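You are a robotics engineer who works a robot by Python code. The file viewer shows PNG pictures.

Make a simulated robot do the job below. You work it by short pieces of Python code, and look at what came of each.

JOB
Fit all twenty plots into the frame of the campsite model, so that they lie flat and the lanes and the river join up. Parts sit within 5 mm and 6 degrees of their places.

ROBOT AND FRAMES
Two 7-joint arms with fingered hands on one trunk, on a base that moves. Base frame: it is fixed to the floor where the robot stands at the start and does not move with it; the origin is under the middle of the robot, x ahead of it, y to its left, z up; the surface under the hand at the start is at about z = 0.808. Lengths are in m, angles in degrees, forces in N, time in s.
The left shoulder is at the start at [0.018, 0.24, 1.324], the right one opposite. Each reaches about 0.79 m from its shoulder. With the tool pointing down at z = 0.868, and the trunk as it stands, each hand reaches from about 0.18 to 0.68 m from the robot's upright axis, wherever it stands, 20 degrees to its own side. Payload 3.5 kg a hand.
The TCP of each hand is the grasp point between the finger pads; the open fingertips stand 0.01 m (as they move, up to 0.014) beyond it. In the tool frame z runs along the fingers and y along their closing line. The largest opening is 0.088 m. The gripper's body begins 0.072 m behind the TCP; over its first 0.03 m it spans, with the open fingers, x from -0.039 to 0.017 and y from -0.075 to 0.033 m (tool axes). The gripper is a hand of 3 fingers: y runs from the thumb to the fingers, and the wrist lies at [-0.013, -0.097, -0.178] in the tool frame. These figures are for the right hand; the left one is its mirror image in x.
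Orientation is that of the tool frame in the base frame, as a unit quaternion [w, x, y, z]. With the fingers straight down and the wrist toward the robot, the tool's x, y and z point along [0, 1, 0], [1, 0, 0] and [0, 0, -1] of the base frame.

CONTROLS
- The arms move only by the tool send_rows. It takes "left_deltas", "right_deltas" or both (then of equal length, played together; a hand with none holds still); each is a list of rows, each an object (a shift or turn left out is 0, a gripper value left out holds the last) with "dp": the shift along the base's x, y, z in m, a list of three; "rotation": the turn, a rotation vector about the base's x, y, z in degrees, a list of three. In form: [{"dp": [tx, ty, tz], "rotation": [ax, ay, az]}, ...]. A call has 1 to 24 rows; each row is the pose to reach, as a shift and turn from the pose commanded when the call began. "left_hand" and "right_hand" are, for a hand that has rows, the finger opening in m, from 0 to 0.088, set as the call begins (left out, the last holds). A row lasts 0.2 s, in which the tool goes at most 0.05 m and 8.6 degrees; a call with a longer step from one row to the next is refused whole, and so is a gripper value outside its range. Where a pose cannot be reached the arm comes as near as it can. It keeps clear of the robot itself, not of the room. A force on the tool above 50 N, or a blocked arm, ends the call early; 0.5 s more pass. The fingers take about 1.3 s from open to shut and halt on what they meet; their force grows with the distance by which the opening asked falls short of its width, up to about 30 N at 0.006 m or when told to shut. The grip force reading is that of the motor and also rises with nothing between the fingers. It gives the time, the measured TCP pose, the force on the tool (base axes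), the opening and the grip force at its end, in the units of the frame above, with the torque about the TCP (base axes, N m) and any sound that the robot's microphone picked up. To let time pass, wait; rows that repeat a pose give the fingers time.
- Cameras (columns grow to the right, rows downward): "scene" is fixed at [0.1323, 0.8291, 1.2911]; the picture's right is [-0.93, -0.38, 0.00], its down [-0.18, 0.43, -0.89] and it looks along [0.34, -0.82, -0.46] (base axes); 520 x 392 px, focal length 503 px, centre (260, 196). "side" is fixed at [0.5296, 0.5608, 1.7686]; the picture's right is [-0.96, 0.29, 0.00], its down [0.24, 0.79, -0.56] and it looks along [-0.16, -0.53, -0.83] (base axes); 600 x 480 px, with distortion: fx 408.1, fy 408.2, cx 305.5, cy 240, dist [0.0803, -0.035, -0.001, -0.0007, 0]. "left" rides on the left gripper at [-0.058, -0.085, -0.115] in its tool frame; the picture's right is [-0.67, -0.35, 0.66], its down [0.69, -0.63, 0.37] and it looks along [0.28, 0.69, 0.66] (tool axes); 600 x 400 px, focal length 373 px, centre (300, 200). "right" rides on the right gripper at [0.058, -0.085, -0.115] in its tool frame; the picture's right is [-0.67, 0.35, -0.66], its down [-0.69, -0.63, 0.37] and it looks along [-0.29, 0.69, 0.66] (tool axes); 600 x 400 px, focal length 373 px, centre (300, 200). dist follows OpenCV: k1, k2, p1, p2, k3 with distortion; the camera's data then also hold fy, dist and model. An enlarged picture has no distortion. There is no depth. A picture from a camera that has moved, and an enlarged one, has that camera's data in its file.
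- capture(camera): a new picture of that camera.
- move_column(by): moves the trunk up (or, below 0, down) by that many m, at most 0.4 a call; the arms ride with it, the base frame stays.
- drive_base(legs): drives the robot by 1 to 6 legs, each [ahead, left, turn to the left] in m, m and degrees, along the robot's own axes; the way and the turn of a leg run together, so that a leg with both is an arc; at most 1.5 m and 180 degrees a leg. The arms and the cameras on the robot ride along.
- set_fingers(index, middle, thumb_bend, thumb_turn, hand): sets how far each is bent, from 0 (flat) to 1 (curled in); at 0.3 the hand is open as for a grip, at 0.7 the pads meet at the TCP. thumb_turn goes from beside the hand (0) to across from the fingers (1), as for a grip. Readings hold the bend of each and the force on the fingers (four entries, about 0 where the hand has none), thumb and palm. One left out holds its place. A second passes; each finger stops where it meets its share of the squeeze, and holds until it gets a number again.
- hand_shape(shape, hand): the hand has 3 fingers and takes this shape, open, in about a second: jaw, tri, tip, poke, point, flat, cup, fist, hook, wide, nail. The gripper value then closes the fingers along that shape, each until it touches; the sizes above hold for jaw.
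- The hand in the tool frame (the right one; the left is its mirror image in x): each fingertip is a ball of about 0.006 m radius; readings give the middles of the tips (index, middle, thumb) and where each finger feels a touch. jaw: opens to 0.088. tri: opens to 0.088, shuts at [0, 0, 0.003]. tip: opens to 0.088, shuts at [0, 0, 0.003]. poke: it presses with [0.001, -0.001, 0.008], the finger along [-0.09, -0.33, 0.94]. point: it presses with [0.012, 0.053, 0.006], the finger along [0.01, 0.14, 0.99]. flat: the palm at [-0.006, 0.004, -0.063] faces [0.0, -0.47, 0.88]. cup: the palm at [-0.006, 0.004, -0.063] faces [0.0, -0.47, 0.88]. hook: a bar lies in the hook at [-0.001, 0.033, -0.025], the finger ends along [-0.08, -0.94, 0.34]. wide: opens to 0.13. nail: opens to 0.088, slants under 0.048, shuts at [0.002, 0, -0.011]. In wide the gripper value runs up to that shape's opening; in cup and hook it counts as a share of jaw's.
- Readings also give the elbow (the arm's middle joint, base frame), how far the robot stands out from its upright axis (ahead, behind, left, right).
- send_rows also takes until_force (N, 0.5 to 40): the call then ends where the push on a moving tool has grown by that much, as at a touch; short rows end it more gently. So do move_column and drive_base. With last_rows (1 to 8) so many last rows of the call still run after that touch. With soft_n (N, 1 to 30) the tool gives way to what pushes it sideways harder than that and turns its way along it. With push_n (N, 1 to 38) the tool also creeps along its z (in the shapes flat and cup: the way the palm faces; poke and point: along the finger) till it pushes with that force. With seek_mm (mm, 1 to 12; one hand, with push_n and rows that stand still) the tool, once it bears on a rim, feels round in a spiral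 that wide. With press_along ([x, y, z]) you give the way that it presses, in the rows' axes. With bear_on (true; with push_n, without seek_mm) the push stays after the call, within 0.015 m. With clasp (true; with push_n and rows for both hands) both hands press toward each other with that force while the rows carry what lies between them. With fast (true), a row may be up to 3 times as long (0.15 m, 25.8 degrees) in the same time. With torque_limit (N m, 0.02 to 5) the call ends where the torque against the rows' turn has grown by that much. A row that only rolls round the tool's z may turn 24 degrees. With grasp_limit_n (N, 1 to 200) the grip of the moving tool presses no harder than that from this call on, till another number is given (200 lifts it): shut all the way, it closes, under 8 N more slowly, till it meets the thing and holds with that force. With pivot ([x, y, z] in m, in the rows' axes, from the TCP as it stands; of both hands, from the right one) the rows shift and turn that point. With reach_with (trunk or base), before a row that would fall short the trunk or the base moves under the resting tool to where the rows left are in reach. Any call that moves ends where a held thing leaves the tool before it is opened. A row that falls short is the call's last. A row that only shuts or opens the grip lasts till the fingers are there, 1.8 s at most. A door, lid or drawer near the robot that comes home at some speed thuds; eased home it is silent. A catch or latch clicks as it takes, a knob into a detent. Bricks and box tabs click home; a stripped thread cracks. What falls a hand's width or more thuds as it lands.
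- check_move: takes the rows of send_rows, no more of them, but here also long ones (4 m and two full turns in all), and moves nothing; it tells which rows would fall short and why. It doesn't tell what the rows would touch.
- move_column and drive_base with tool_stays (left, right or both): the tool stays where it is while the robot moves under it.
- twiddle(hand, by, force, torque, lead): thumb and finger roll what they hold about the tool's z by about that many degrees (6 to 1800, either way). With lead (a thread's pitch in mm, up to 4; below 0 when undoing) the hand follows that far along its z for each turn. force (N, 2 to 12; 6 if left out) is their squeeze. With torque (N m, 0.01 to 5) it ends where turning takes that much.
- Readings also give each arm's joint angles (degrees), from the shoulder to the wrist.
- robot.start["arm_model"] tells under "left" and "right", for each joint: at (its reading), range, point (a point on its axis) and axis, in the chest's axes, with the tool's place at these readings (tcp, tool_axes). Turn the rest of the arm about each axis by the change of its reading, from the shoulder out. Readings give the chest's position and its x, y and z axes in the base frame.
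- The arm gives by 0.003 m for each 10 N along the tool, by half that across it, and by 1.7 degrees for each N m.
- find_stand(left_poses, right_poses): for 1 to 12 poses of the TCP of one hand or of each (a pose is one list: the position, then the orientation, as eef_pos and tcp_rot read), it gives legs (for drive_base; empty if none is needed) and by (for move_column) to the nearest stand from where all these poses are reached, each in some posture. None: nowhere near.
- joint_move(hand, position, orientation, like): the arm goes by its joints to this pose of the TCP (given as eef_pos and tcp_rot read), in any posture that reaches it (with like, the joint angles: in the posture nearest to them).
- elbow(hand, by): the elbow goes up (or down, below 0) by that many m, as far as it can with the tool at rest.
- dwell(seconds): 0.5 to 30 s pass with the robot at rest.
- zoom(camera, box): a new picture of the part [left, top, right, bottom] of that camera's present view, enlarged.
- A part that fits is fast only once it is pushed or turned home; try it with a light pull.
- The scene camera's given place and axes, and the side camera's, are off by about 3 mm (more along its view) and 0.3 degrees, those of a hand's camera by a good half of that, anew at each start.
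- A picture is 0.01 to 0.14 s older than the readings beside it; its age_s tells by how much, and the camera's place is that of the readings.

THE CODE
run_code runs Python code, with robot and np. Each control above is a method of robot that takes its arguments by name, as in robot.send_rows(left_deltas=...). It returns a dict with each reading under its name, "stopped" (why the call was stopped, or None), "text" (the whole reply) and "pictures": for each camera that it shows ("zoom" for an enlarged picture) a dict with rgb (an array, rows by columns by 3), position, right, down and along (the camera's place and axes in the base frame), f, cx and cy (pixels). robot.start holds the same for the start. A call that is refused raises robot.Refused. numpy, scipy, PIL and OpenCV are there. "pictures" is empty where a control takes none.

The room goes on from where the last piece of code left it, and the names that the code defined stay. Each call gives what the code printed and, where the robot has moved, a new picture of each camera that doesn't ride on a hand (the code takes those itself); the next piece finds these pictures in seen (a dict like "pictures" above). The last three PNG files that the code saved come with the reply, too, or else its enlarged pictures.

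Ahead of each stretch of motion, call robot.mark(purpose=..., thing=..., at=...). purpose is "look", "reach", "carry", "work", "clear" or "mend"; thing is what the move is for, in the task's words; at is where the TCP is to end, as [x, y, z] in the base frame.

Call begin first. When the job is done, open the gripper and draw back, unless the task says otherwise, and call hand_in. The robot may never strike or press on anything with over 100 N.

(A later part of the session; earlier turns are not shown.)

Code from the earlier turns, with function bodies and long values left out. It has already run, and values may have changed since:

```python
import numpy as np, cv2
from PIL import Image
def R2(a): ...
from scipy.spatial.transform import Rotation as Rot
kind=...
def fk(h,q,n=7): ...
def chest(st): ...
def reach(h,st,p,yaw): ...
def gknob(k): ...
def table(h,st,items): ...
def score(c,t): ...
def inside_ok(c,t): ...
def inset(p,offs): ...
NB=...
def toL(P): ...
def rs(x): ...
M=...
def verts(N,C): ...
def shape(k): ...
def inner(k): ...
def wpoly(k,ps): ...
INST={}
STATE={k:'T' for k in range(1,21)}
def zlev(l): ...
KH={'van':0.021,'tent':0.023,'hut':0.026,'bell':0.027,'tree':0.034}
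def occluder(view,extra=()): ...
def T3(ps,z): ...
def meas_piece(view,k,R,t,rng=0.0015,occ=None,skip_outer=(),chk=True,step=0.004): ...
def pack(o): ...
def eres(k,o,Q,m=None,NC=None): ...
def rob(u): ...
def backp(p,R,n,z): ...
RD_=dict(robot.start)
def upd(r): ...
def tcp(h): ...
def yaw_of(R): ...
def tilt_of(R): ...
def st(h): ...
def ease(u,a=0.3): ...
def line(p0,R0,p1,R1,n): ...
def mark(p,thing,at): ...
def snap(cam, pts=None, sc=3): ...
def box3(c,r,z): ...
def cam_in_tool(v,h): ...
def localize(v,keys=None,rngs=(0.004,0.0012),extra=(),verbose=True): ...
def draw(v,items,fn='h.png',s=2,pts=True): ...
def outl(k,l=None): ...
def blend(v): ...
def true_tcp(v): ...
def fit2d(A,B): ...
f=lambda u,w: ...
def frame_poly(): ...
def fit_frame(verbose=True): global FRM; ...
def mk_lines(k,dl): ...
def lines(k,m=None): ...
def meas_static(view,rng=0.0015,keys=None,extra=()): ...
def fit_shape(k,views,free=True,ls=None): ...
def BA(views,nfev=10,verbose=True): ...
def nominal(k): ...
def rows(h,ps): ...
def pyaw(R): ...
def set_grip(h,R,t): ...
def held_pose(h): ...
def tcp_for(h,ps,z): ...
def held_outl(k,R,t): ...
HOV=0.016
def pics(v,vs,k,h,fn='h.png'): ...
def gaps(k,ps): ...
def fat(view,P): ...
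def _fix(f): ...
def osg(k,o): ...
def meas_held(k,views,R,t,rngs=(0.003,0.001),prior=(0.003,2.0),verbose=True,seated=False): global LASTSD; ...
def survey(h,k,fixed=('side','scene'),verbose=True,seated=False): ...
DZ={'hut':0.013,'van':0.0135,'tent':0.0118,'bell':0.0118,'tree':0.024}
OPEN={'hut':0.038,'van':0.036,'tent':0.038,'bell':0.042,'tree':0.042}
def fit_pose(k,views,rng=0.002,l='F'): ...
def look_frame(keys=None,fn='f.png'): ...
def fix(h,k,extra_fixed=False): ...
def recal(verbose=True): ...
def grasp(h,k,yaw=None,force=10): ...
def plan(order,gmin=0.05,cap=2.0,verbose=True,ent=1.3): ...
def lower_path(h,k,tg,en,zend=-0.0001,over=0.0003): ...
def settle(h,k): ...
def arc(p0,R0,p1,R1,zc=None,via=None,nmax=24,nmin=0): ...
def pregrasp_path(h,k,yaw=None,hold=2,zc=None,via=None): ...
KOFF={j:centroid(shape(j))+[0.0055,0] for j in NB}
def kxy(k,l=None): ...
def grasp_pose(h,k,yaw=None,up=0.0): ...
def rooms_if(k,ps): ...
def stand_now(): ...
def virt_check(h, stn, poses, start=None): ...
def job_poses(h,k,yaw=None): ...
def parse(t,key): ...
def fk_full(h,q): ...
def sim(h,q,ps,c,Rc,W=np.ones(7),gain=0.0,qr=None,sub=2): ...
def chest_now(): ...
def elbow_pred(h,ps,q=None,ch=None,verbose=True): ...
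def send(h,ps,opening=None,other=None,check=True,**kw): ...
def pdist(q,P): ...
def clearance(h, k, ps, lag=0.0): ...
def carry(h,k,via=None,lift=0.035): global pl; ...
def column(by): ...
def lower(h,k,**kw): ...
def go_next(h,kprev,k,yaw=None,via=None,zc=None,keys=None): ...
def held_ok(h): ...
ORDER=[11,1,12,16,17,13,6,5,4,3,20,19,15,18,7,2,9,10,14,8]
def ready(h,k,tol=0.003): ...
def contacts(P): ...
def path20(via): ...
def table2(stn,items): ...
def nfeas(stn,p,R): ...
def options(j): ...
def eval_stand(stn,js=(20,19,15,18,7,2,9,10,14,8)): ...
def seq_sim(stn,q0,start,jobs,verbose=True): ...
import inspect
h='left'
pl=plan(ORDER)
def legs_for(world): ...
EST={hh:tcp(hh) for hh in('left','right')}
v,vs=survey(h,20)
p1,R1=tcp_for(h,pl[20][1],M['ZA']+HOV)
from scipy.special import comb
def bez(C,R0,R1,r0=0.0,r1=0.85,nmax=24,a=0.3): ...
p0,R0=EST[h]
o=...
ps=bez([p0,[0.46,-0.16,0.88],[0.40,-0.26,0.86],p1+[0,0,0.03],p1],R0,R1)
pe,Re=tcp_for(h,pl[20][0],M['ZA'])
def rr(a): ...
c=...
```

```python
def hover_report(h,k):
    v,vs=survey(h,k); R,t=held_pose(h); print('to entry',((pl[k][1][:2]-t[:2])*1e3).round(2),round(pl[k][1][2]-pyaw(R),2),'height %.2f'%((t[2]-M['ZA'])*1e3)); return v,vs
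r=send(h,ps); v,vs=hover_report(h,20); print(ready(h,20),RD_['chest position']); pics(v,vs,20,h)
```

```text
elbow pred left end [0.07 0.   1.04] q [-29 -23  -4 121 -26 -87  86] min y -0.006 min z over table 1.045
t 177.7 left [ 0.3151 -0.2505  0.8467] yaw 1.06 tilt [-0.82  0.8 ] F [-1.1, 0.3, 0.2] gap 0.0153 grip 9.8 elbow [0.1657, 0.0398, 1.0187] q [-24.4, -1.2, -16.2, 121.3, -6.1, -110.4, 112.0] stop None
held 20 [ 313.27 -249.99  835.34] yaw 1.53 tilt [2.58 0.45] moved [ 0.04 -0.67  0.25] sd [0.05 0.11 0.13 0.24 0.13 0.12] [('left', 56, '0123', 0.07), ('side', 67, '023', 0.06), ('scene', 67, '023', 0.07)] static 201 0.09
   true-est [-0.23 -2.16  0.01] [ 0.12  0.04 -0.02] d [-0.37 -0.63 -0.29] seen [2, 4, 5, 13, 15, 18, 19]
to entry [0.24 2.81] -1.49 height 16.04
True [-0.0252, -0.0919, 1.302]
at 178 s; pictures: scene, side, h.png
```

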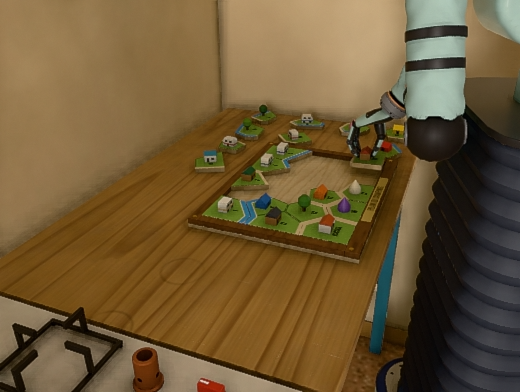

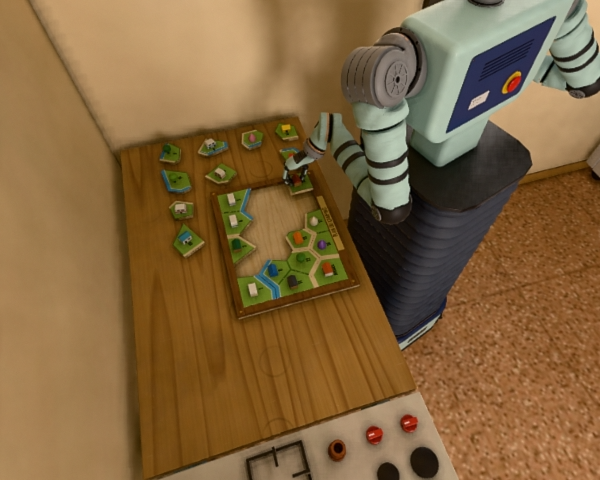

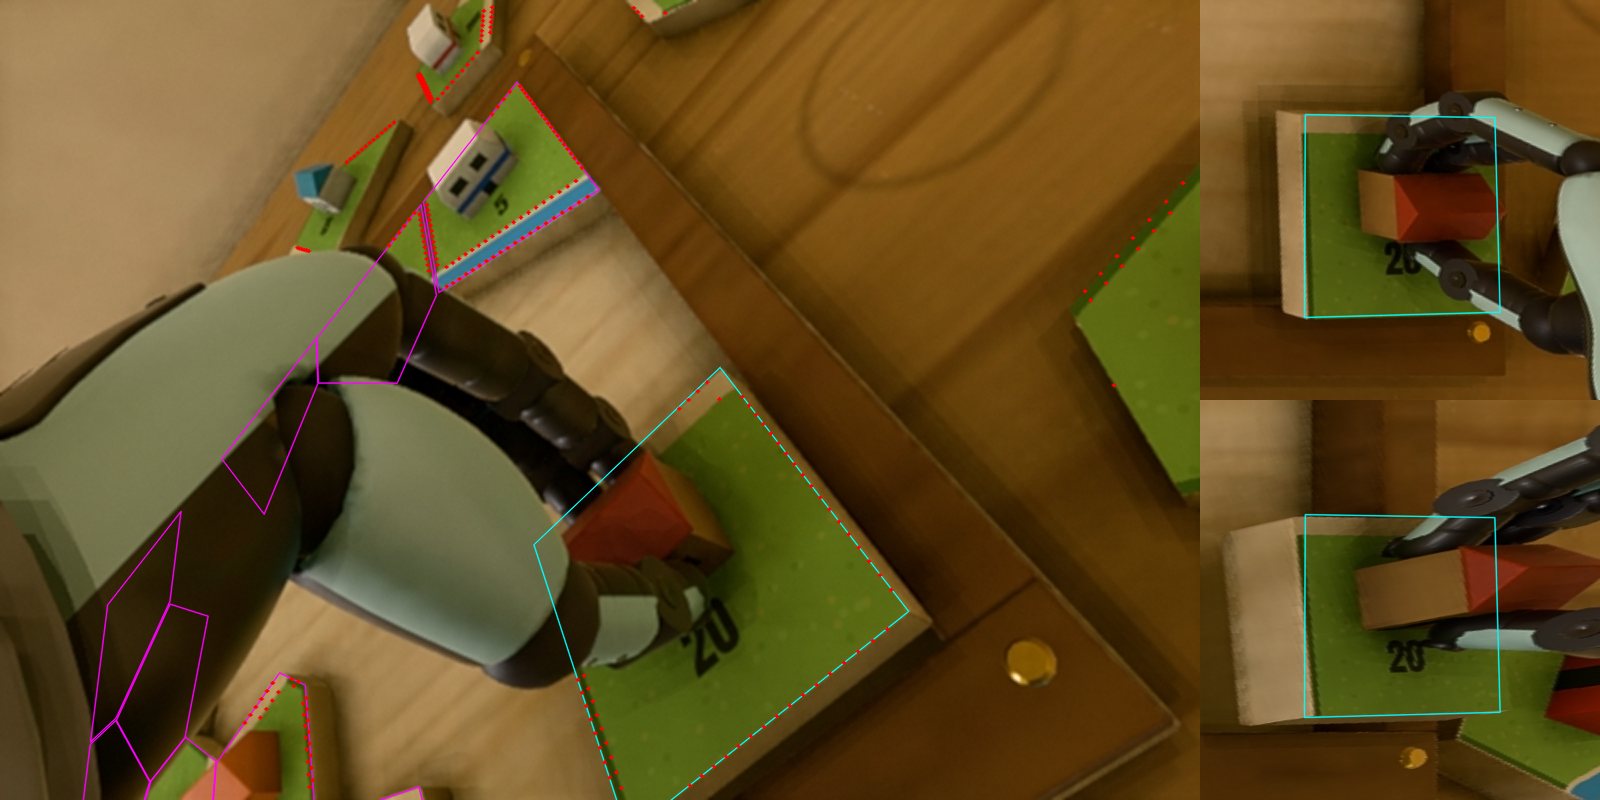

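```python
a=robot.zoom(camera='side',box=[310,110,430,230])['pictures']['zoom']['rgb']; b=robot.zoom(camera='scene',box=[380,60,500,180])['pictures']['zoom']['rgb']
print(a.shape,b.shape); H=max(a.shape[0],b.shape[0])
pad=lambda x:np.vstack([x,np.zeros((H-x.shape[0],x.shape[1],3),np.uint8)])
im=np.hstack([pad(a),pad(b)]); Image.fromarray(np.uint8(255*(im/255.)**0.6)).save('z.png')
print(ps[-1][0],np.degrees(Rot.from_matrix(tcp(h)[1]@ps[-1][1].T).as_rotvec()),r['text'])
```

```text
(479, 600, 3) (392, 520, 3)
[ 0.3156 -0.249   0.8478] [ 0.1782  0.0723 -0.0298] clock: 177.7
left_eef_pos: [0.3151, -0.2505, 0.8467]
left_tcp_rot: [-0.01, 0.701, 0.714, 0.0]
left_force: [-1.1, 0.3, 0.2]
left_moment: [-0.05, 0.02, 0.0]
left_finger_gap: 0.0153
left_grasp_force: 9.8
left_shape: jaw
left_bend: [0.63, 0.63, 0.61, 1.0]
left_finger forces: [6.8, 3.5, 0.0, 0.1, 10.3, 0.1]
left_fingertips: [[-0.0051, 0.0134, 0.0038], [0.0089, 0.0141, 0.0042], [-0.0013, -0.0163, 0.0016]]
left_touch: [[-0.0047, 0.0101, 0.0042], [0.0088, 0.0104, 0.0041], [-0.0014, -0.0119, 0.0023]]
left_joint angles: [-24.4, -1.2, -16.2, 121.3, -6.1, -110.4, 112.0]
left_elbow: [0.1657, 0.0398, 1.0187]
right_eef_pos: [-0.2467, -0.4745, 0.9005]
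right_tcp_rot: [0.0, 0.988, 0.154, 0.001]
right_force: [-0.2, 0.8, 0.0]
right_moment: [0.03, -0.01, -0.01]
right_finger_gap: 0.0409
right_grasp_force: 0.0
right_shape: jaw
right_bend: [0.52, 0.51, 0.51, 1.0]
right_finger forces: [0.0, 0.0, 0.1, 0.1, 0.0, 0.0]
right_fingertips: [[0.0049, 0.026, 0.0034], [-0.0096, 0.0272, 0.0034], [0.0003, -0.0289, 0.0031]]
right_joint angles: [-27.9, 39.3, -4.6, 130.6, 37.9, -68.1, 42.6]
right_elbow: [-0.4491, -0.1497, 1.0893]
left joints allow a turn about the tool's z of: [360.0, -10.0]
trunk travel left (down, up): [-0.376, 0.078]
robot x, y, heading: [-0.0169, -0.1147, -71.7]
stands out: [0.324, 0.255, 0.32, 0.497]
chest position: [-0.0252, -0.0919, 1.302]
chest axes: [[0.3144, -0.9491, -0.0173], [0.9493, 0.3145, 0.0008], [0.0047, -0.0166, 0.9999]]
stops so far: 1
at 178 s; pictures: z.png
```

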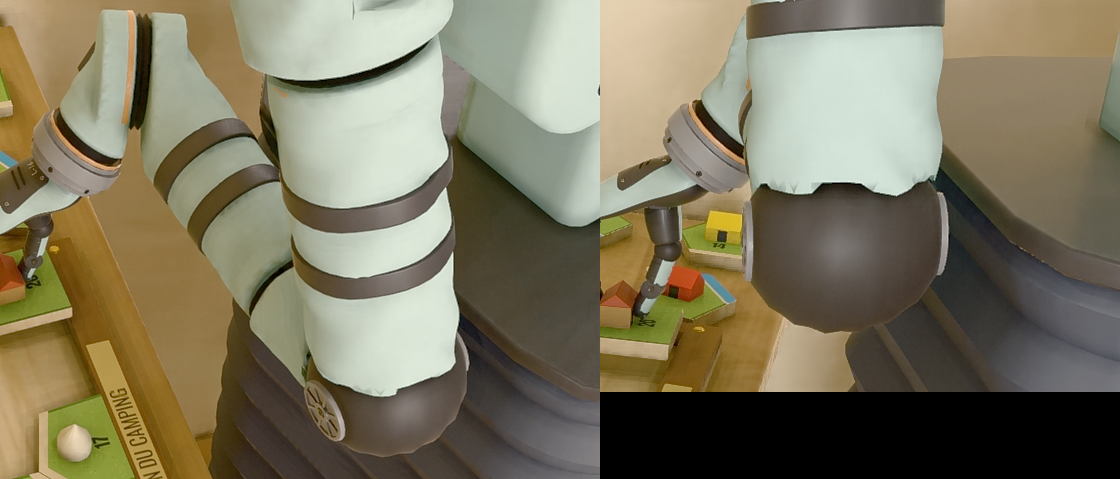

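```python
za=robot.zoom(camera='side',box=[310,110,430,230])['pictures']['zoom']; zb=robot.zoom(camera='scene',box=[380,60,500,180])['pictures']['zoom']
def ray(z,u,v): return np.array(z['position']),np.array(z['along'])+np.array(z['right'])*(u-z['cx'])/z['f']+np.array(z['down'])*(v-z['cy'])/z['f']
s=stand_now(); Rb=R2([0,0,s[2]][2])
def rel(p): return np.r_[(np.array(p)[:2]-s[:2])@Rb,p[2]]
for zt in (1.02,1.05,1.08,1.1,1.12):
    o=[]
    for z,u,v_ in((za,462,322),(za,530,368),(zb,345,147),(zb,400,203)):
        c,d=ray(z,u,v_); o.append(rel(c+d*(zt-c[2])/d[2])[:2].round(3).tolist())
    print(zt,o)
c,Rc=chest_now(); pts=fk_full(h,np.array(RD_['left_joint angles']))[3]
for p in pts: print(rel(Rc@p+c).round(3))
```

```text
1.02 [[-0.087, 0.155], [-0.136, 0.147], [0.044, 0.132], [-0.048, 0.132]]
1.05 [[-0.103, 0.178], [-0.15, 0.17], [-0.055, 0.166], [-0.137, 0.166]]
1.08 [[-0.118, 0.201], [-0.163, 0.194], [-0.154, 0.2], [-0.225, 0.2]]
1.1 [[-0.128, 0.217], [-0.172, 0.209], [-0.22, 0.222], [-0.285, 0.222]]
1.12 [[-0.138, 0.232], [-0.181, 0.225], [-0.286, 0.245], [-0.344, 0.245]]
[0.014 0.172 1.303]
[0.006 0.239 1.305]
[-0.031  0.235  1.222]
[-0.09   0.221  1.018]
[0.003 0.207 1.002]
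[0.195 0.185 1.029]
[0.204 0.217 0.984]
at 178 s; pictures: 978_zoom.png, 979_zoom.png
```

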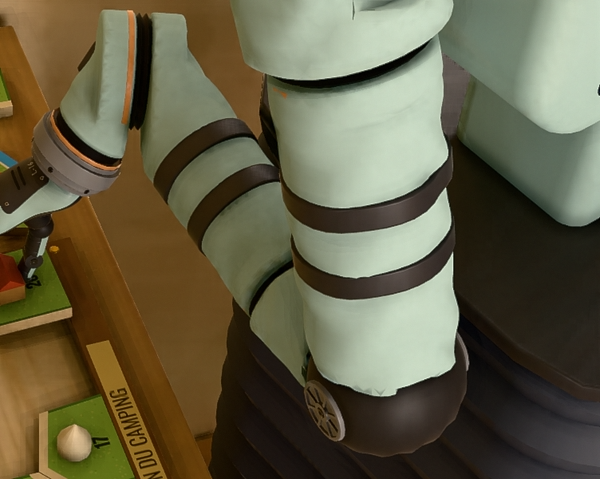

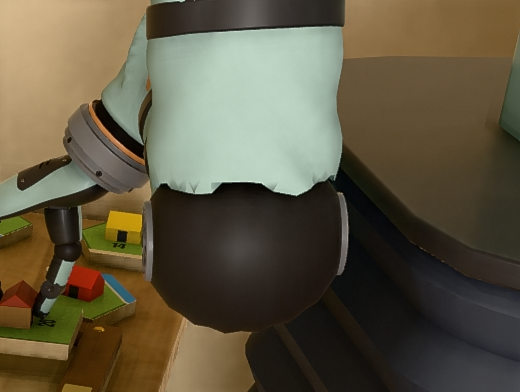

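```python
v,vs=lower(h,20,over=0.0007); pics(v,vs,20,h)
for j in ORDER[10:]: print(j,nominal(j).round(3),kind[j])
```

```text
t 179.6 left [ 0.3126 -0.2488  0.8316] yaw -0.50 tilt [1.87 1.05] F [-0.3, -0.2, -0.6] gap 0.0154 grip 10.2 elbow [0.2196, 0.045, 1.0147] q [-21.0, 10.1, -24.7, 117.8, 1.3, -117.0, 127.5] stop None
held 20 [ 312.14 -248.14  819.41] yaw -0.00 tilt [-0.05 -0.02] moved [ 0.03 -0.07  0.06] sd [0.06 0.1  0.08 0.1  0.12 0.12] [('left', 52, '0123', 0.03), ('side', 63, '023', 0.07), ('scene', 72, '0123', 0.11)] static 198 0.14
   true-est [0.29 0.89 0.29] [-0.07 -0.04  0.01] d [ 0.39 -0.09 -0.3 ] seen [2, 4, 5, 13, 15, 18]
to target [ 0.12 -0.29  0.04] height 0.12 gaps {'fr0-1': [0.34, 0.37], 'fr-10': [-0.09, -0.04]}
rooms {2: 1.33, 10: 1.56, 8: 1.6}
20 [ 0.312 -0.247  0.035] hut
19 [ 0.313 -0.18   0.035] van
15 [ 0.387 -0.251  0.035] hut
18 [ 0.363 -0.123  0.035] van
7 [ 0.436 -0.046  0.035] bell
2 [ 0.512 -0.022  0.035] tent
9 [ 0.48  -0.119  0.035] van
10 [ 0.45  -0.216  0.035] tree
14 [ 0.382 -0.182  0.035] tent
8 [ 0.423 -0.118  0.035] tree
at 180 s; pictures: scene, side, h.png
```

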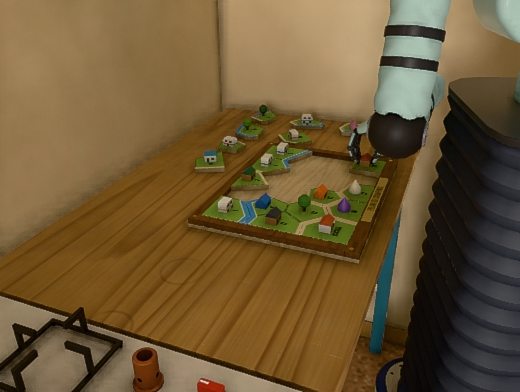

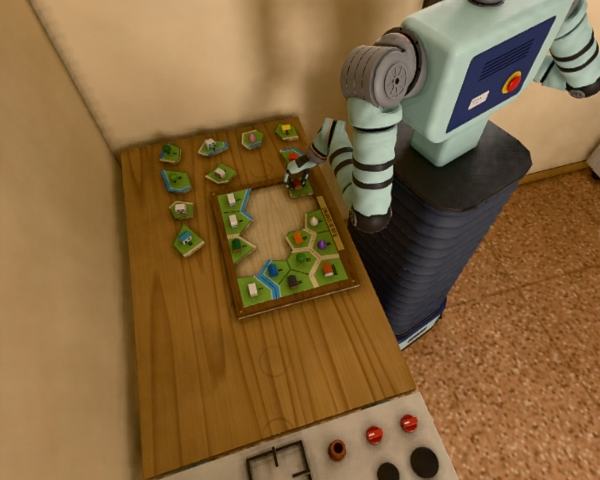

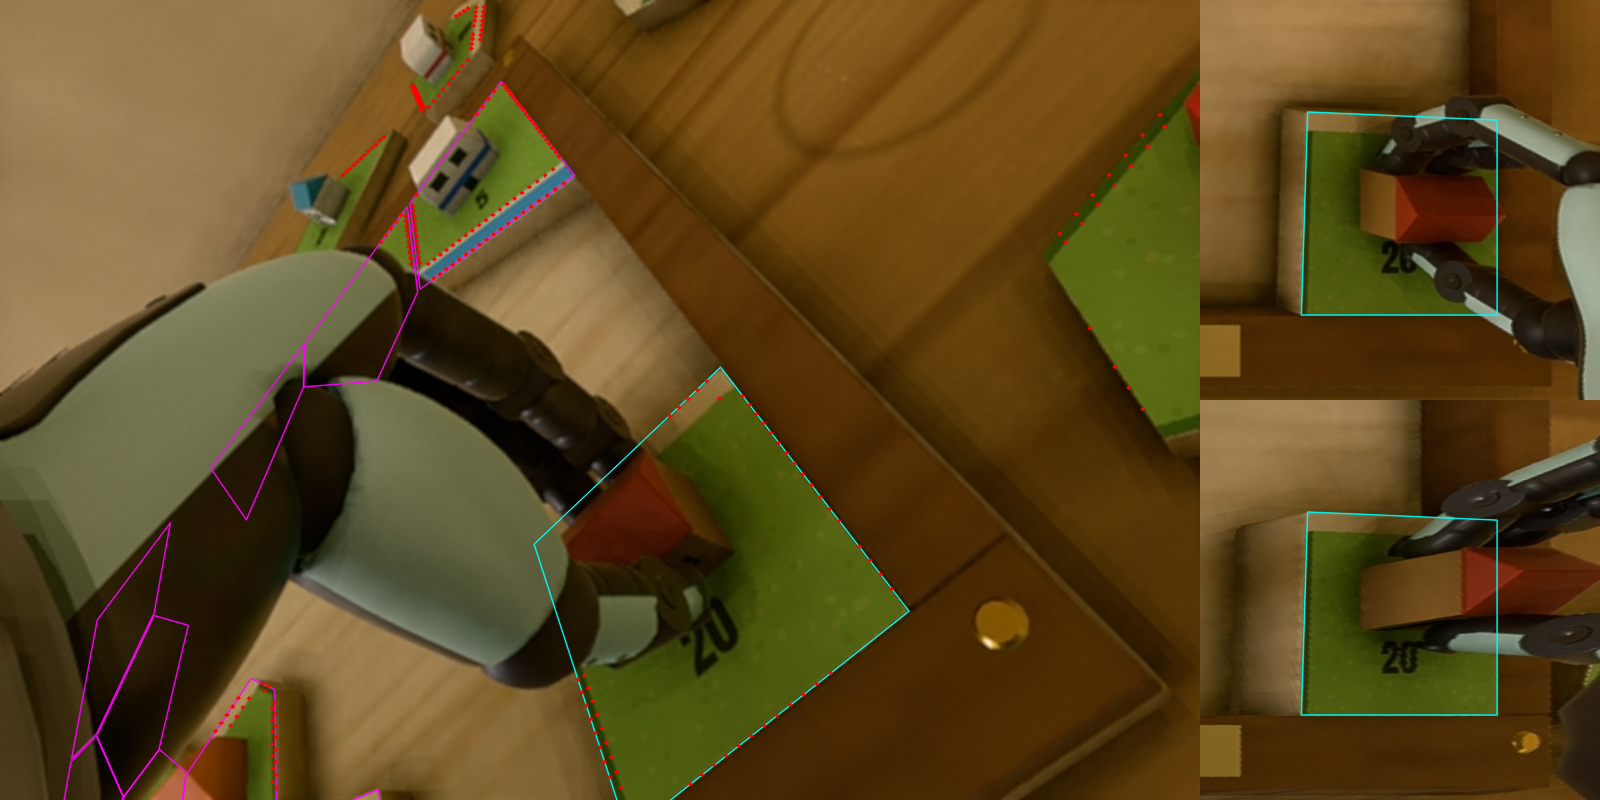

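```python
ims=[]
for j in (19,18,2,5):
    c=kxy(j); z=zlev(STATE[j]); row=[]
    for cam in('side','scene'):
        p=robot.start['pictures'][cam]; P=np.array([c[0],c[1],z+0.01])-np.array(p['position']); 
        u=p['cx']+p['f']*(P@np.array(p['right']))/(P@np.array(p['along'])); w=p['cy']+p['f']*(P@np.array(p['down']))/(P@np.array(p['along']))
        hw=50 if cam=='side' else 43
        im=robot.zoom(camera=cam,box=[int(u-hw),int(w-hw*0.8),int(u+hw),int(w+hw*0.8)])['pictures']['zoom']['rgb']; H,W=im.shape[:2]
        im=im[H//2-100:H//2+100,W//2-100:W//2+100]; row.append(cv2.resize(np.uint8(255*(im/255.)**0.7),(400,400),interpolation=cv2.INTER_CUBIC))
    ims.append(np.vstack(row))
Image.fromarray(np.hstack(ims)).save('z.png')
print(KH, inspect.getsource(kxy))
```

```text
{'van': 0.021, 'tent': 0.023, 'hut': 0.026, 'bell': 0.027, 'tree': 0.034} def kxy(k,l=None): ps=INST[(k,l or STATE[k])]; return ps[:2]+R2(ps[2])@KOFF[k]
at 180 s; pictures: z.png
```

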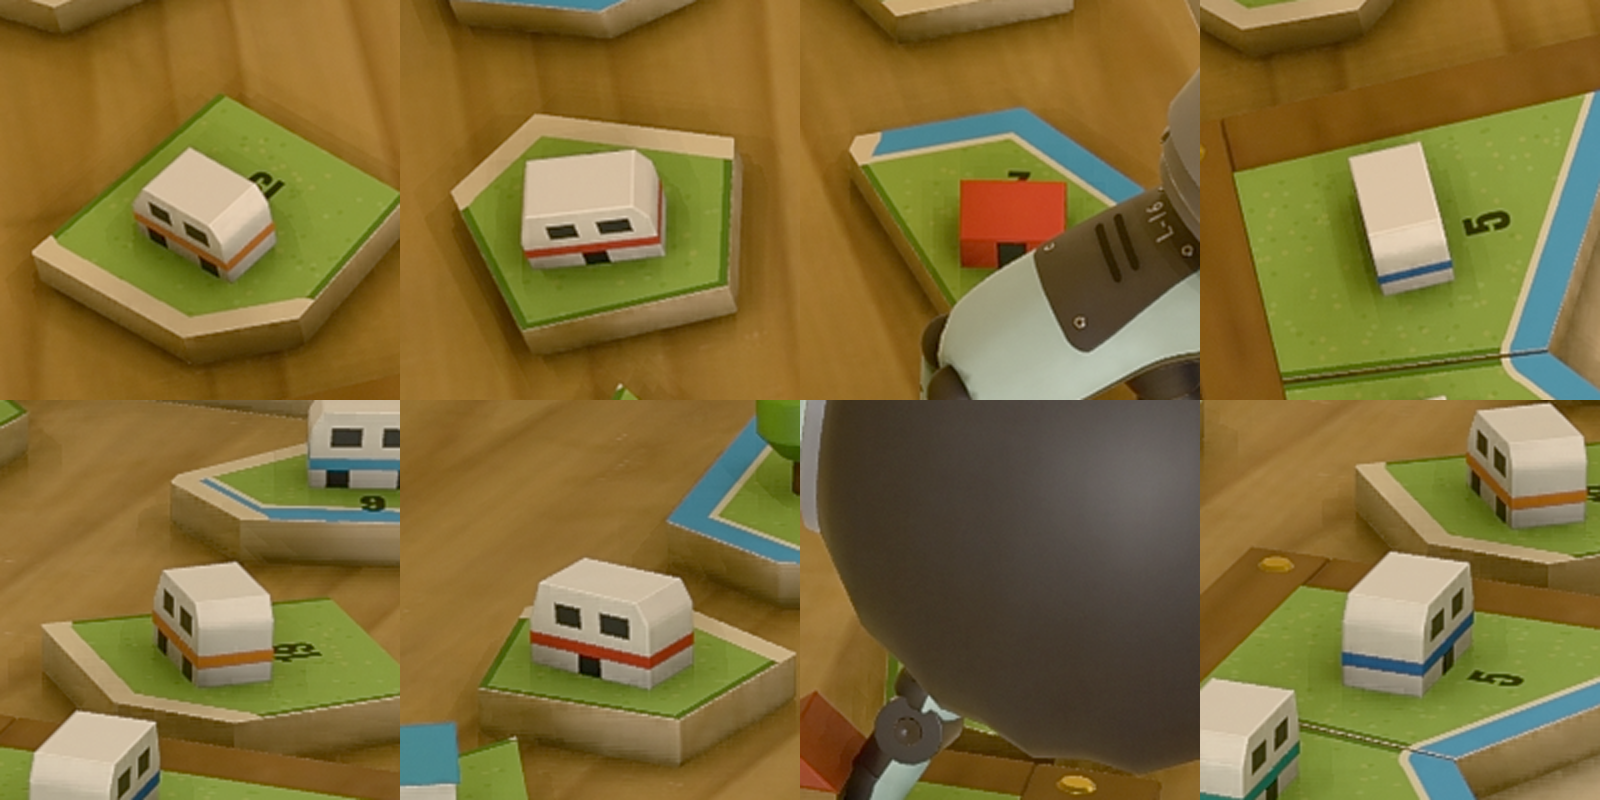

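```python
def go_next(h,kprev,k,yaw=None,via=None,zc=None,keys=None,opening=None,ps=None):
    if kprev is not None and STATE[kprev]=='H': settle(h,kprev)
    if ps is None: ps=pregrasp_path(h,k,yaw,hold=2 if kprev is not None else 0,via=via,zc=zc)
    mark('reach','plot %d'%k,grasp_pose(h,k,yaw)[0])
    r=send(h,ps,opening or OPEN[kind[k]])
    if kprev is not None:
        ks=[j for j in NB[kprev] if not isinstance(j,str) and STATE[j]=='F']+[kprev]
        look_frame(keys or ks,None); print(gaps(kprev,INST[(kprev,'F')]))
    v=fix(h,k); draw(v,[(outl(j),(255,0,255)) for j in STATE if j==k or STATE[j]=='F']); return v
DZ['van']=0.012
k=19; yaw=INST[(19,'T')][2]-90; print(yaw)
v=go_next(h,20,19,yaw=yaw,opening=0.050)
```

```text
-51.86560129702294
   elbow pred left end [ 0.44 -0.01  1.11] q [  2  51 -18  94  39 -59  63] min y -0.011 min z over table 1.016
t 184.7 left [ 0.5285 -0.3698  0.8596] yaw -51.72 tilt [-0.29  0.14] F [-0.2, -0.1, 0.3] gap 0.0492 grip 0.1 elbow [0.4453, -0.0102, 1.1094] q [1.4, 51.7, -18.1, 95.2, 39.2, -60.3, 63.5] stop None
frame check  20:[ 0.1  -0.22  0.03] n105 r0.09
{'fr0-1': [0.13, 0.12], 'fr-10': [0.03, 0.05]}
fix true-est [0.16 0.68 0.26] [0.15 0.34 0.11] d [-0.43 -0.26  0.22] {7: (4, 0.02), 8: (43, 0.11), 9: (72, 0.07), 10: (5, 0.03), 18: (4, 0.03), 19: (72, 0.05)}
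at 185 s; pictures: scene, side, h.png
```

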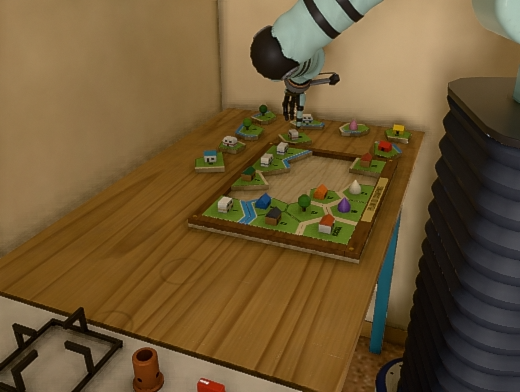

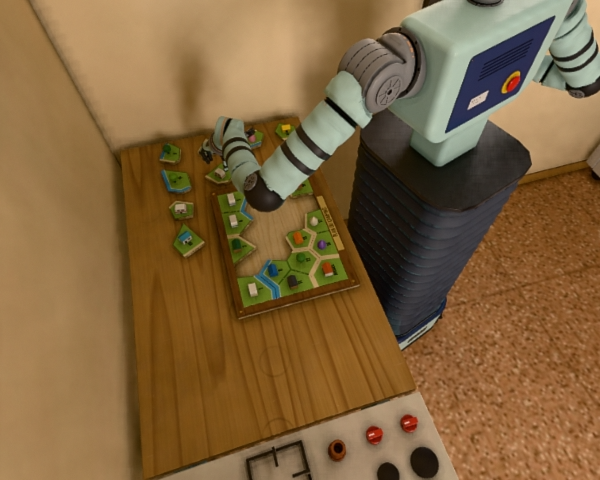

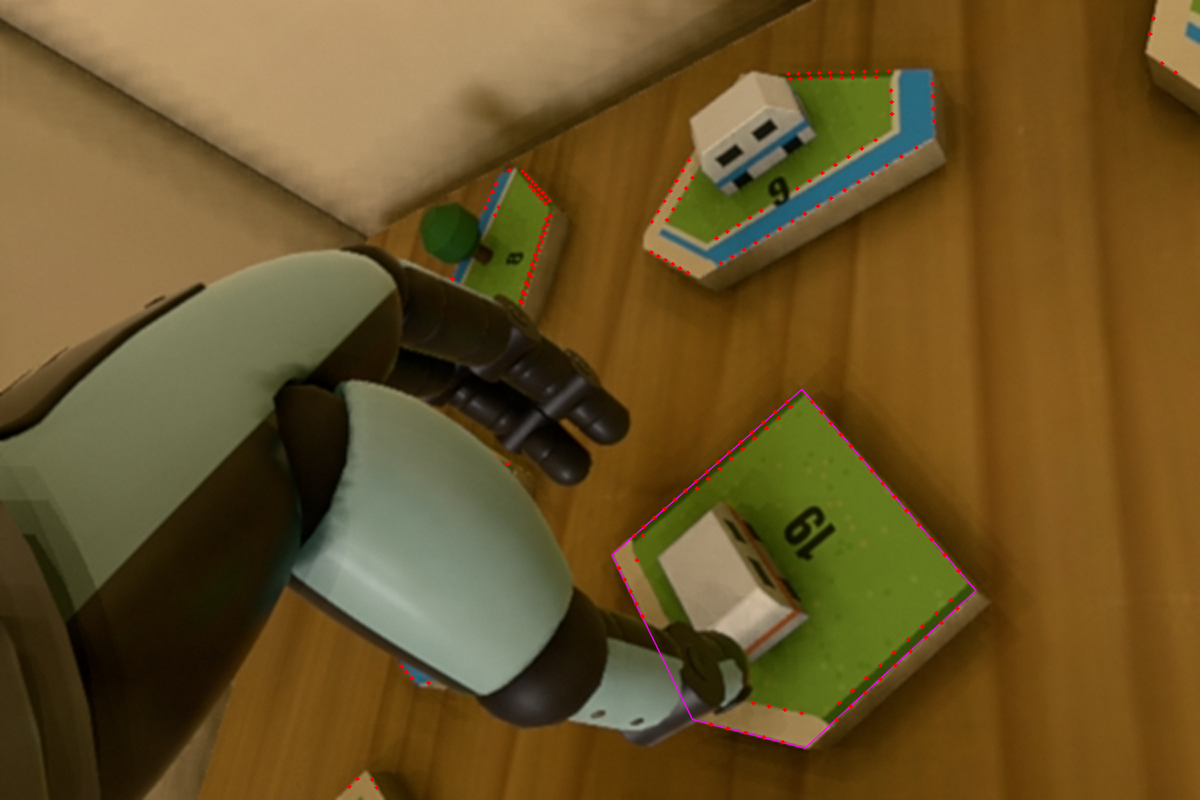

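```python
def knob_box(k,w=0.019,l=0.032,hh=0.014):
    ps=INST[(k,STATE[k])]; c=kxy(k); z=zlev(STATE[k]); q=np.array([[w,l],[w,-l],[-w,-l],[-w,l]])/2@R2(ps[2]).T+c
    return [(np.c_[q,np.full(4,z)],(255,0,255)),(np.c_[q,np.full(4,z+hh)],(0,255,255))]
a=draw(v,knob_box(19),None); Image.fromarray(cv2.resize(a[420:760,560:960],None,fx=2.5,fy=2.5,interpolation=cv2.INTER_CUBIC)).save('z.png'); print(KOFF[19],kxy(19))
```

```text
[-0.0003 -0.0001] [ 0.53   -0.3698]
at 185 s; pictures: z.png
```

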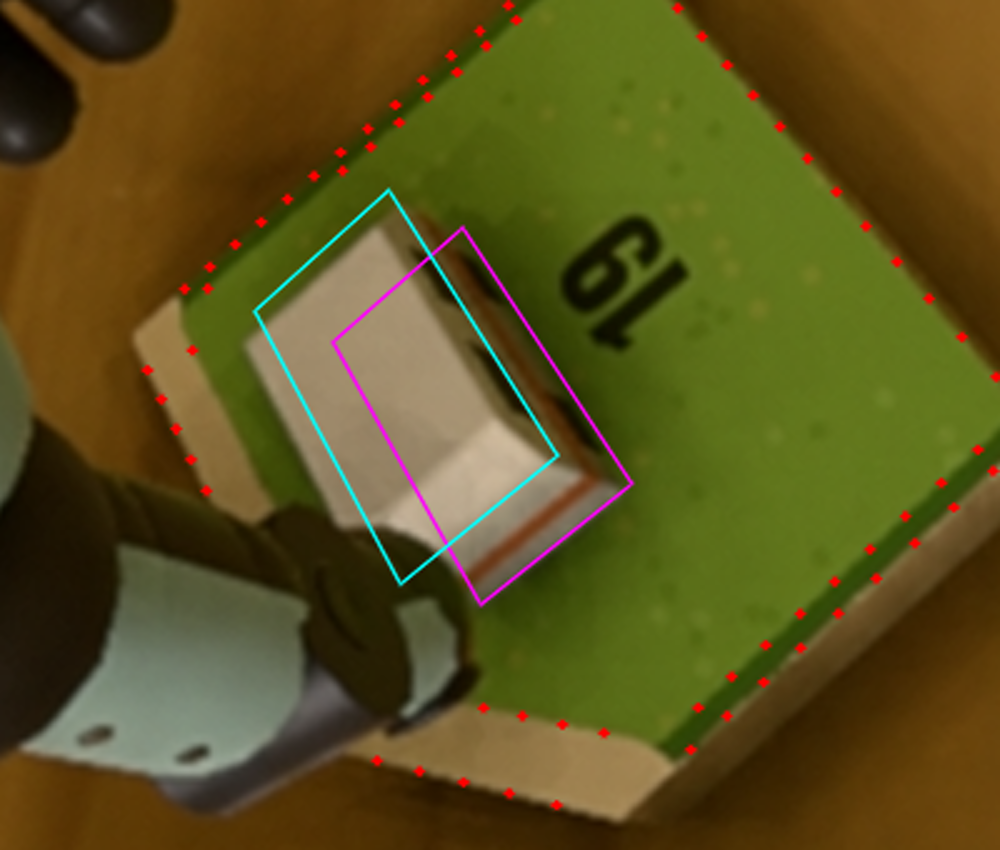

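```python
KOFF[19]=np.zeros(2)
v,vs=grasp(h,19,yaw); print(held_ok(h)); pics(v,vs,19,h)
```

```text
t 186.0 left [ 0.5285 -0.3713  0.8215] yaw -51.72 tilt [ 0.25 -0.03] F [0.5, 0.3, 0.5] gap 0.0492 grip 0.1 elbow [0.4291, -0.0192, 1.0931] q [2.2, 47.7, -20.1, 88.4, 33.2, -54.0, 61.4] stop None
t 187.7 left [ 0.528  -0.3715  0.8217] yaw -51.72 tilt [ 0.25 -0.03] F [0.3, 0.0, -0.5] gap 0.0282 grip 10.2 elbow [0.4291, -0.0192, 1.0931] q [2.2, 47.6, -20.1, 88.5, 33.2, -54.2, 61.5] stop None
   fingers [5.6, 2.9, 0.1, 0.0, 8.6, 0.0] tips [[-5.0, 19.1, 2.5], [8.3, 18.7, 2.8], [0.7, -20.9, 2.1]] touch [[-0.0052, 0.0147, 0.0027], [0.0092, 0.0157, 0.0029], [-0.0005, -0.0168, 0.0023]]
held 19 [ 529.84 -369.47  811.44] yaw 39.34 tilt [-0.28 -0.14] moved [-0.04  0.17  0.89] sd [0.08 0.15 0.13 0.1  0.12 0.14] [('left', 71, '0123', 0.05), ('side', 45, '0234', 0.09), ('scene', 52, '0134', 0.08)] static 119 0.14
   true-est [-0.18 -0.09 -0.99] [-0.03 -0.25  0.12] d [-0.44  0.19 -0.31] seen [8, 9, 10, 18]
True
at 188 s; pictures: scene, side, h.png
```

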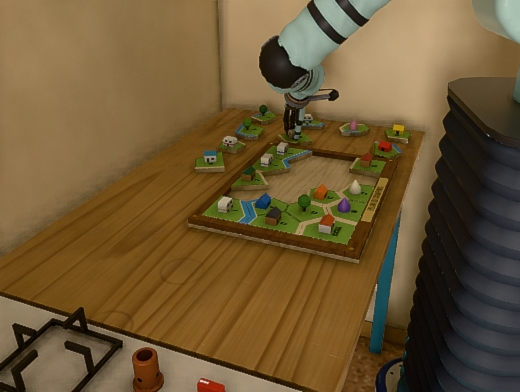

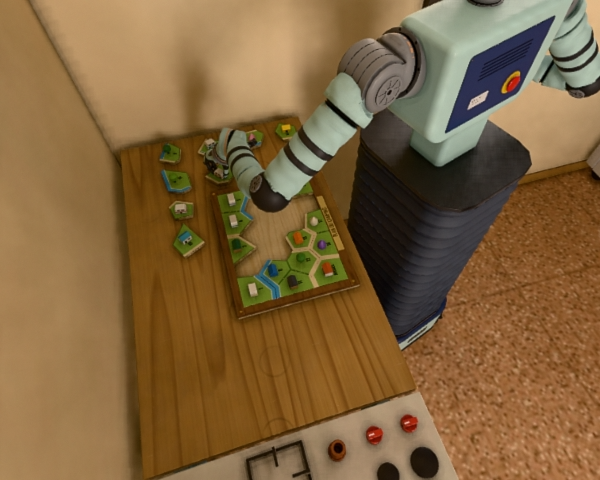

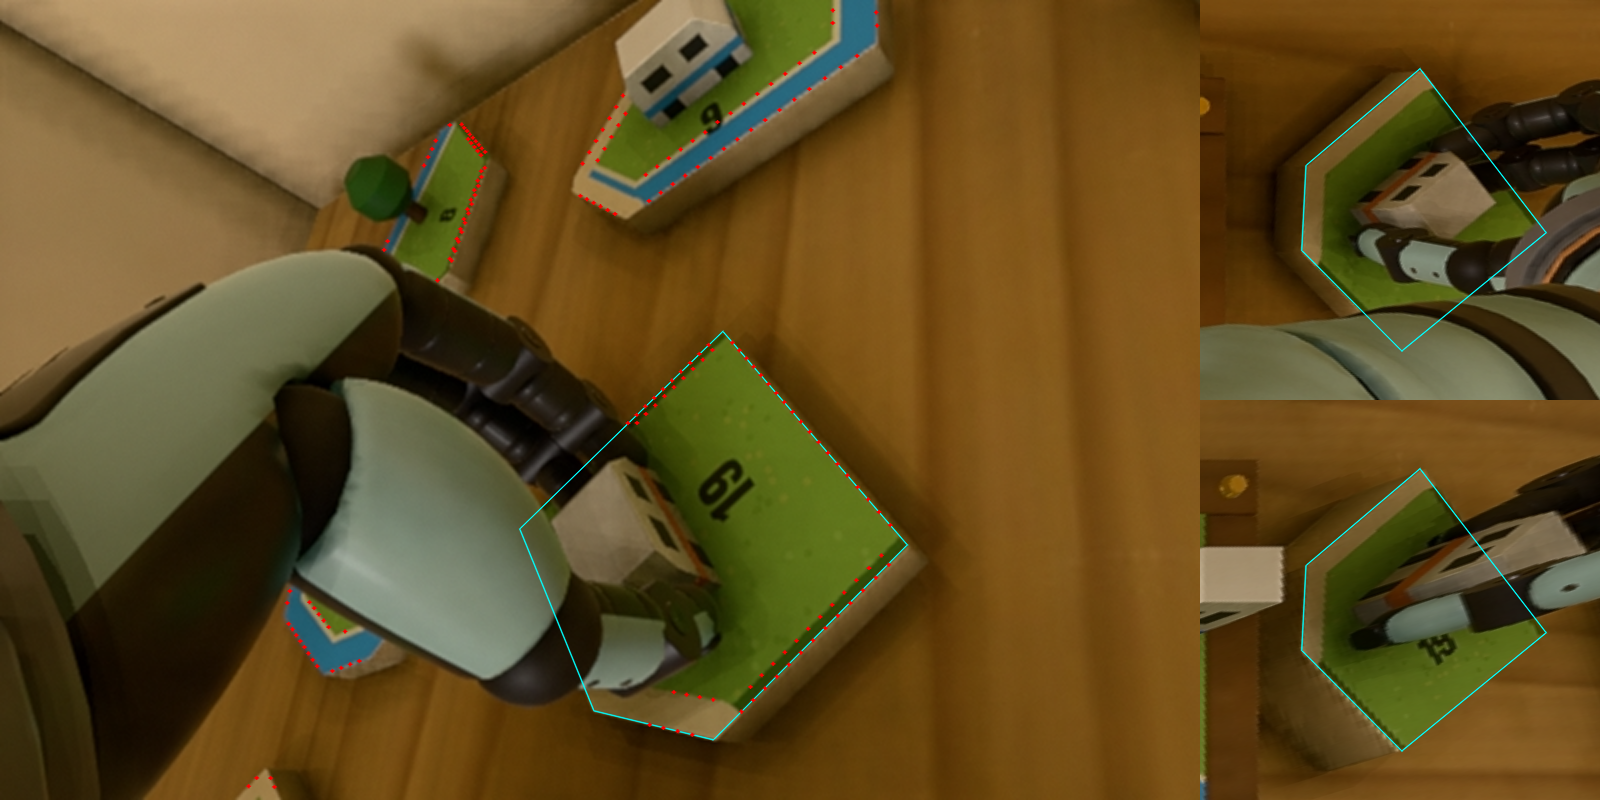

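```python
v,vs=carry(h,19); print(ready(h,19)); pics(v,vs,19,h)
```

```text
19 target [ 0.04  0.55 -0.  ] entry [ 1.88 -0.42  0.  ] room 2.00 {17: [1.06, 1.17], 20: [2.57, 2.57], 'fr-10': [0.05, 0.07]}
room {19: 2.0, 15: 2.0, 18: 2.0, 7: 2.0, 2: 1.33, 9: 2.0, 10: 1.56, 14: 2.0, 8: 1.6}
   lift 0.035 clearance 12.0 mm to 20 14 rows
   elbow pred left end [0.4  0.15 1.17] q [-38  58 -25 128  13 -35  44] min y -0.017 min z over table 1.096
t 191.6 left [ 0.3129 -0.1807  0.8473] yaw -91.38 tilt [-0.11  0.12] F [0.5, -0.1, -0.6] gap 0.0278 grip 9.9 elbow [0.402, 0.1533, 1.1712] q [-37.6, 58.7, -25.1, 128.6, 12.9, -35.7, 43.9] stop None
held 19 [ 315.13 -179.91  835.74] yaw -1.21 tilt [-1.01 -0.43] moved [0.02 0.31 0.59] sd [0.06 0.19 0.11 0.08 0.15 0.15] [('left', 65, '01234', 0.1), ('scene', 73, '01234', 0.06)] static 224 0.13
   true-est [-0.02 -0.78  0.07] [ 0.12  0.07 -0.35] d [ 0.49 -0.08 -0.2 ] seen [2, 5, 7, 14, 17, 20]
to entry [-0.07  0.52] 1.24 height 16.45
True
at 192 s; pictures: scene, side, h.png
```

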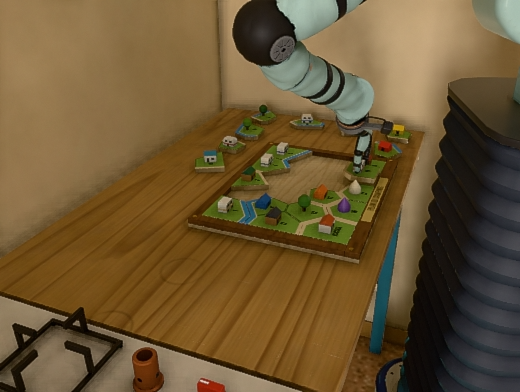

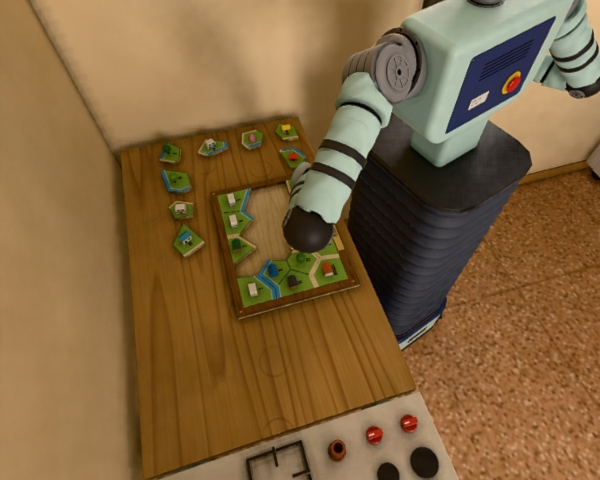

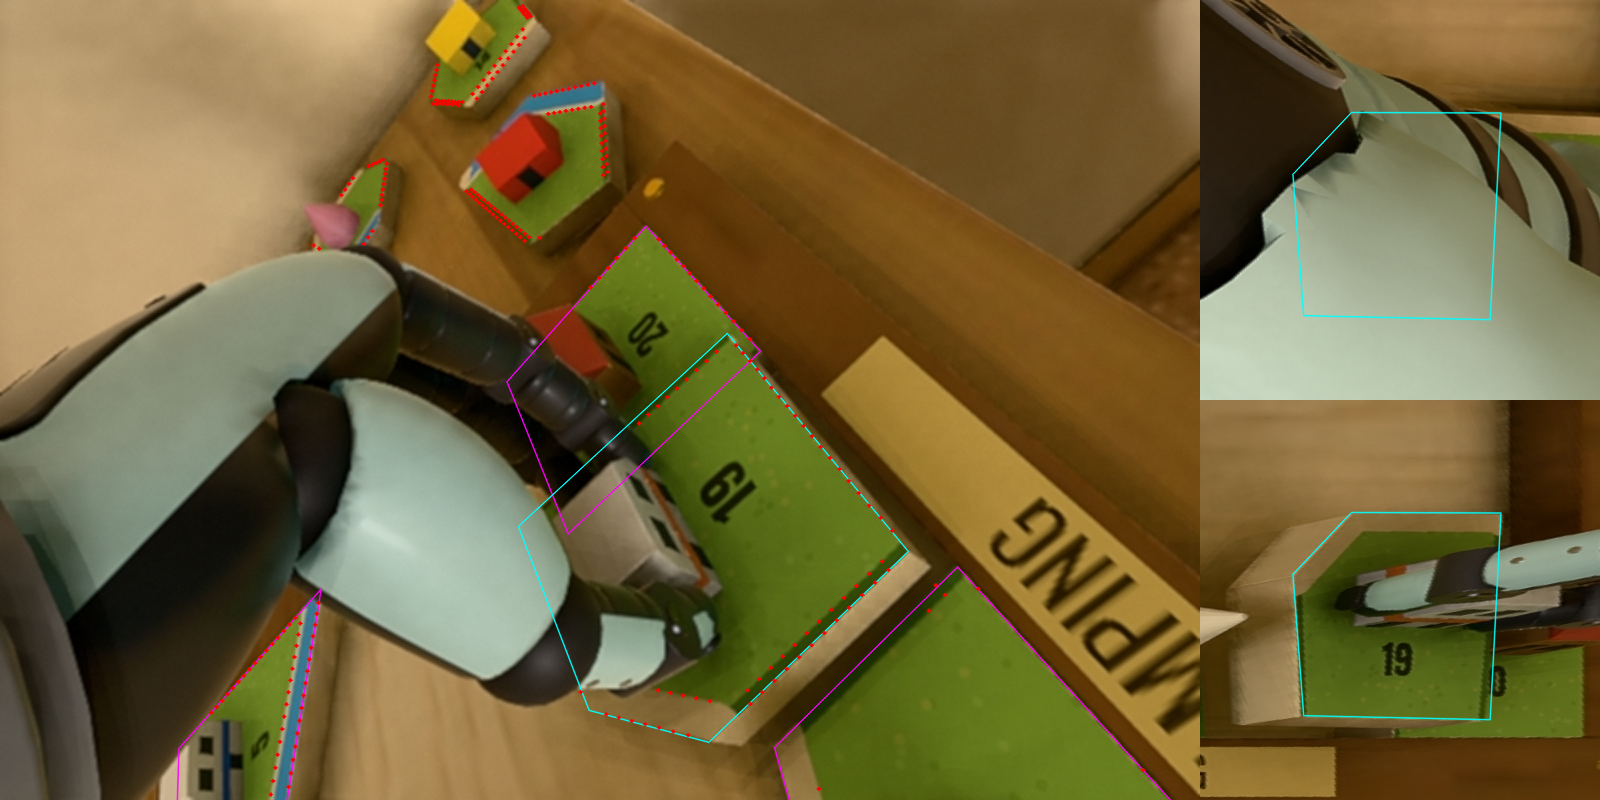

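```python
v,vs=lower(h,19,over=0.0007); pics(v,vs,19,h)
```

```text
t 193.5 left [ 0.3117 -0.1796  0.8306] yaw -90.00 tilt [-1.03 -0.46] F [-0.5, -0.4, 0.2] gap 0.0278 grip 9.8 elbow [0.3927, 0.1501, 1.1648] q [-36.8, 56.3, -26.7, 124.9, 9.9, -33.0, 44.7] stop None
held 19 [ 313.22 -178.53  819.33] yaw 0.20 tilt [0.07 0.01] moved [0.07 0.11 0.22] sd [0.06 0.13 0.11 0.09 0.18 0.16] [('left', 49, '0123', 0.04), ('side', 5, '4', 0.2), ('scene', 65, '01234', 0.14)] static 223 0.11
   true-est [0.64 0.27 0.05] [-0.04 -0.1   0.24] d [ 1.    0.01 -0.16] seen [2, 5, 7, 14, 17, 20]
to target [-0.03 -0.44 -0.16] height 0.04 gaps {17: [0.59, 0.83], 20: [3.1, 2.9], 'fr-10': [0.17, 0.01]}
rooms {2: 1.33, 10: 1.54, 8: 1.57}
at 193 s; pictures: scene, side, h.png
```

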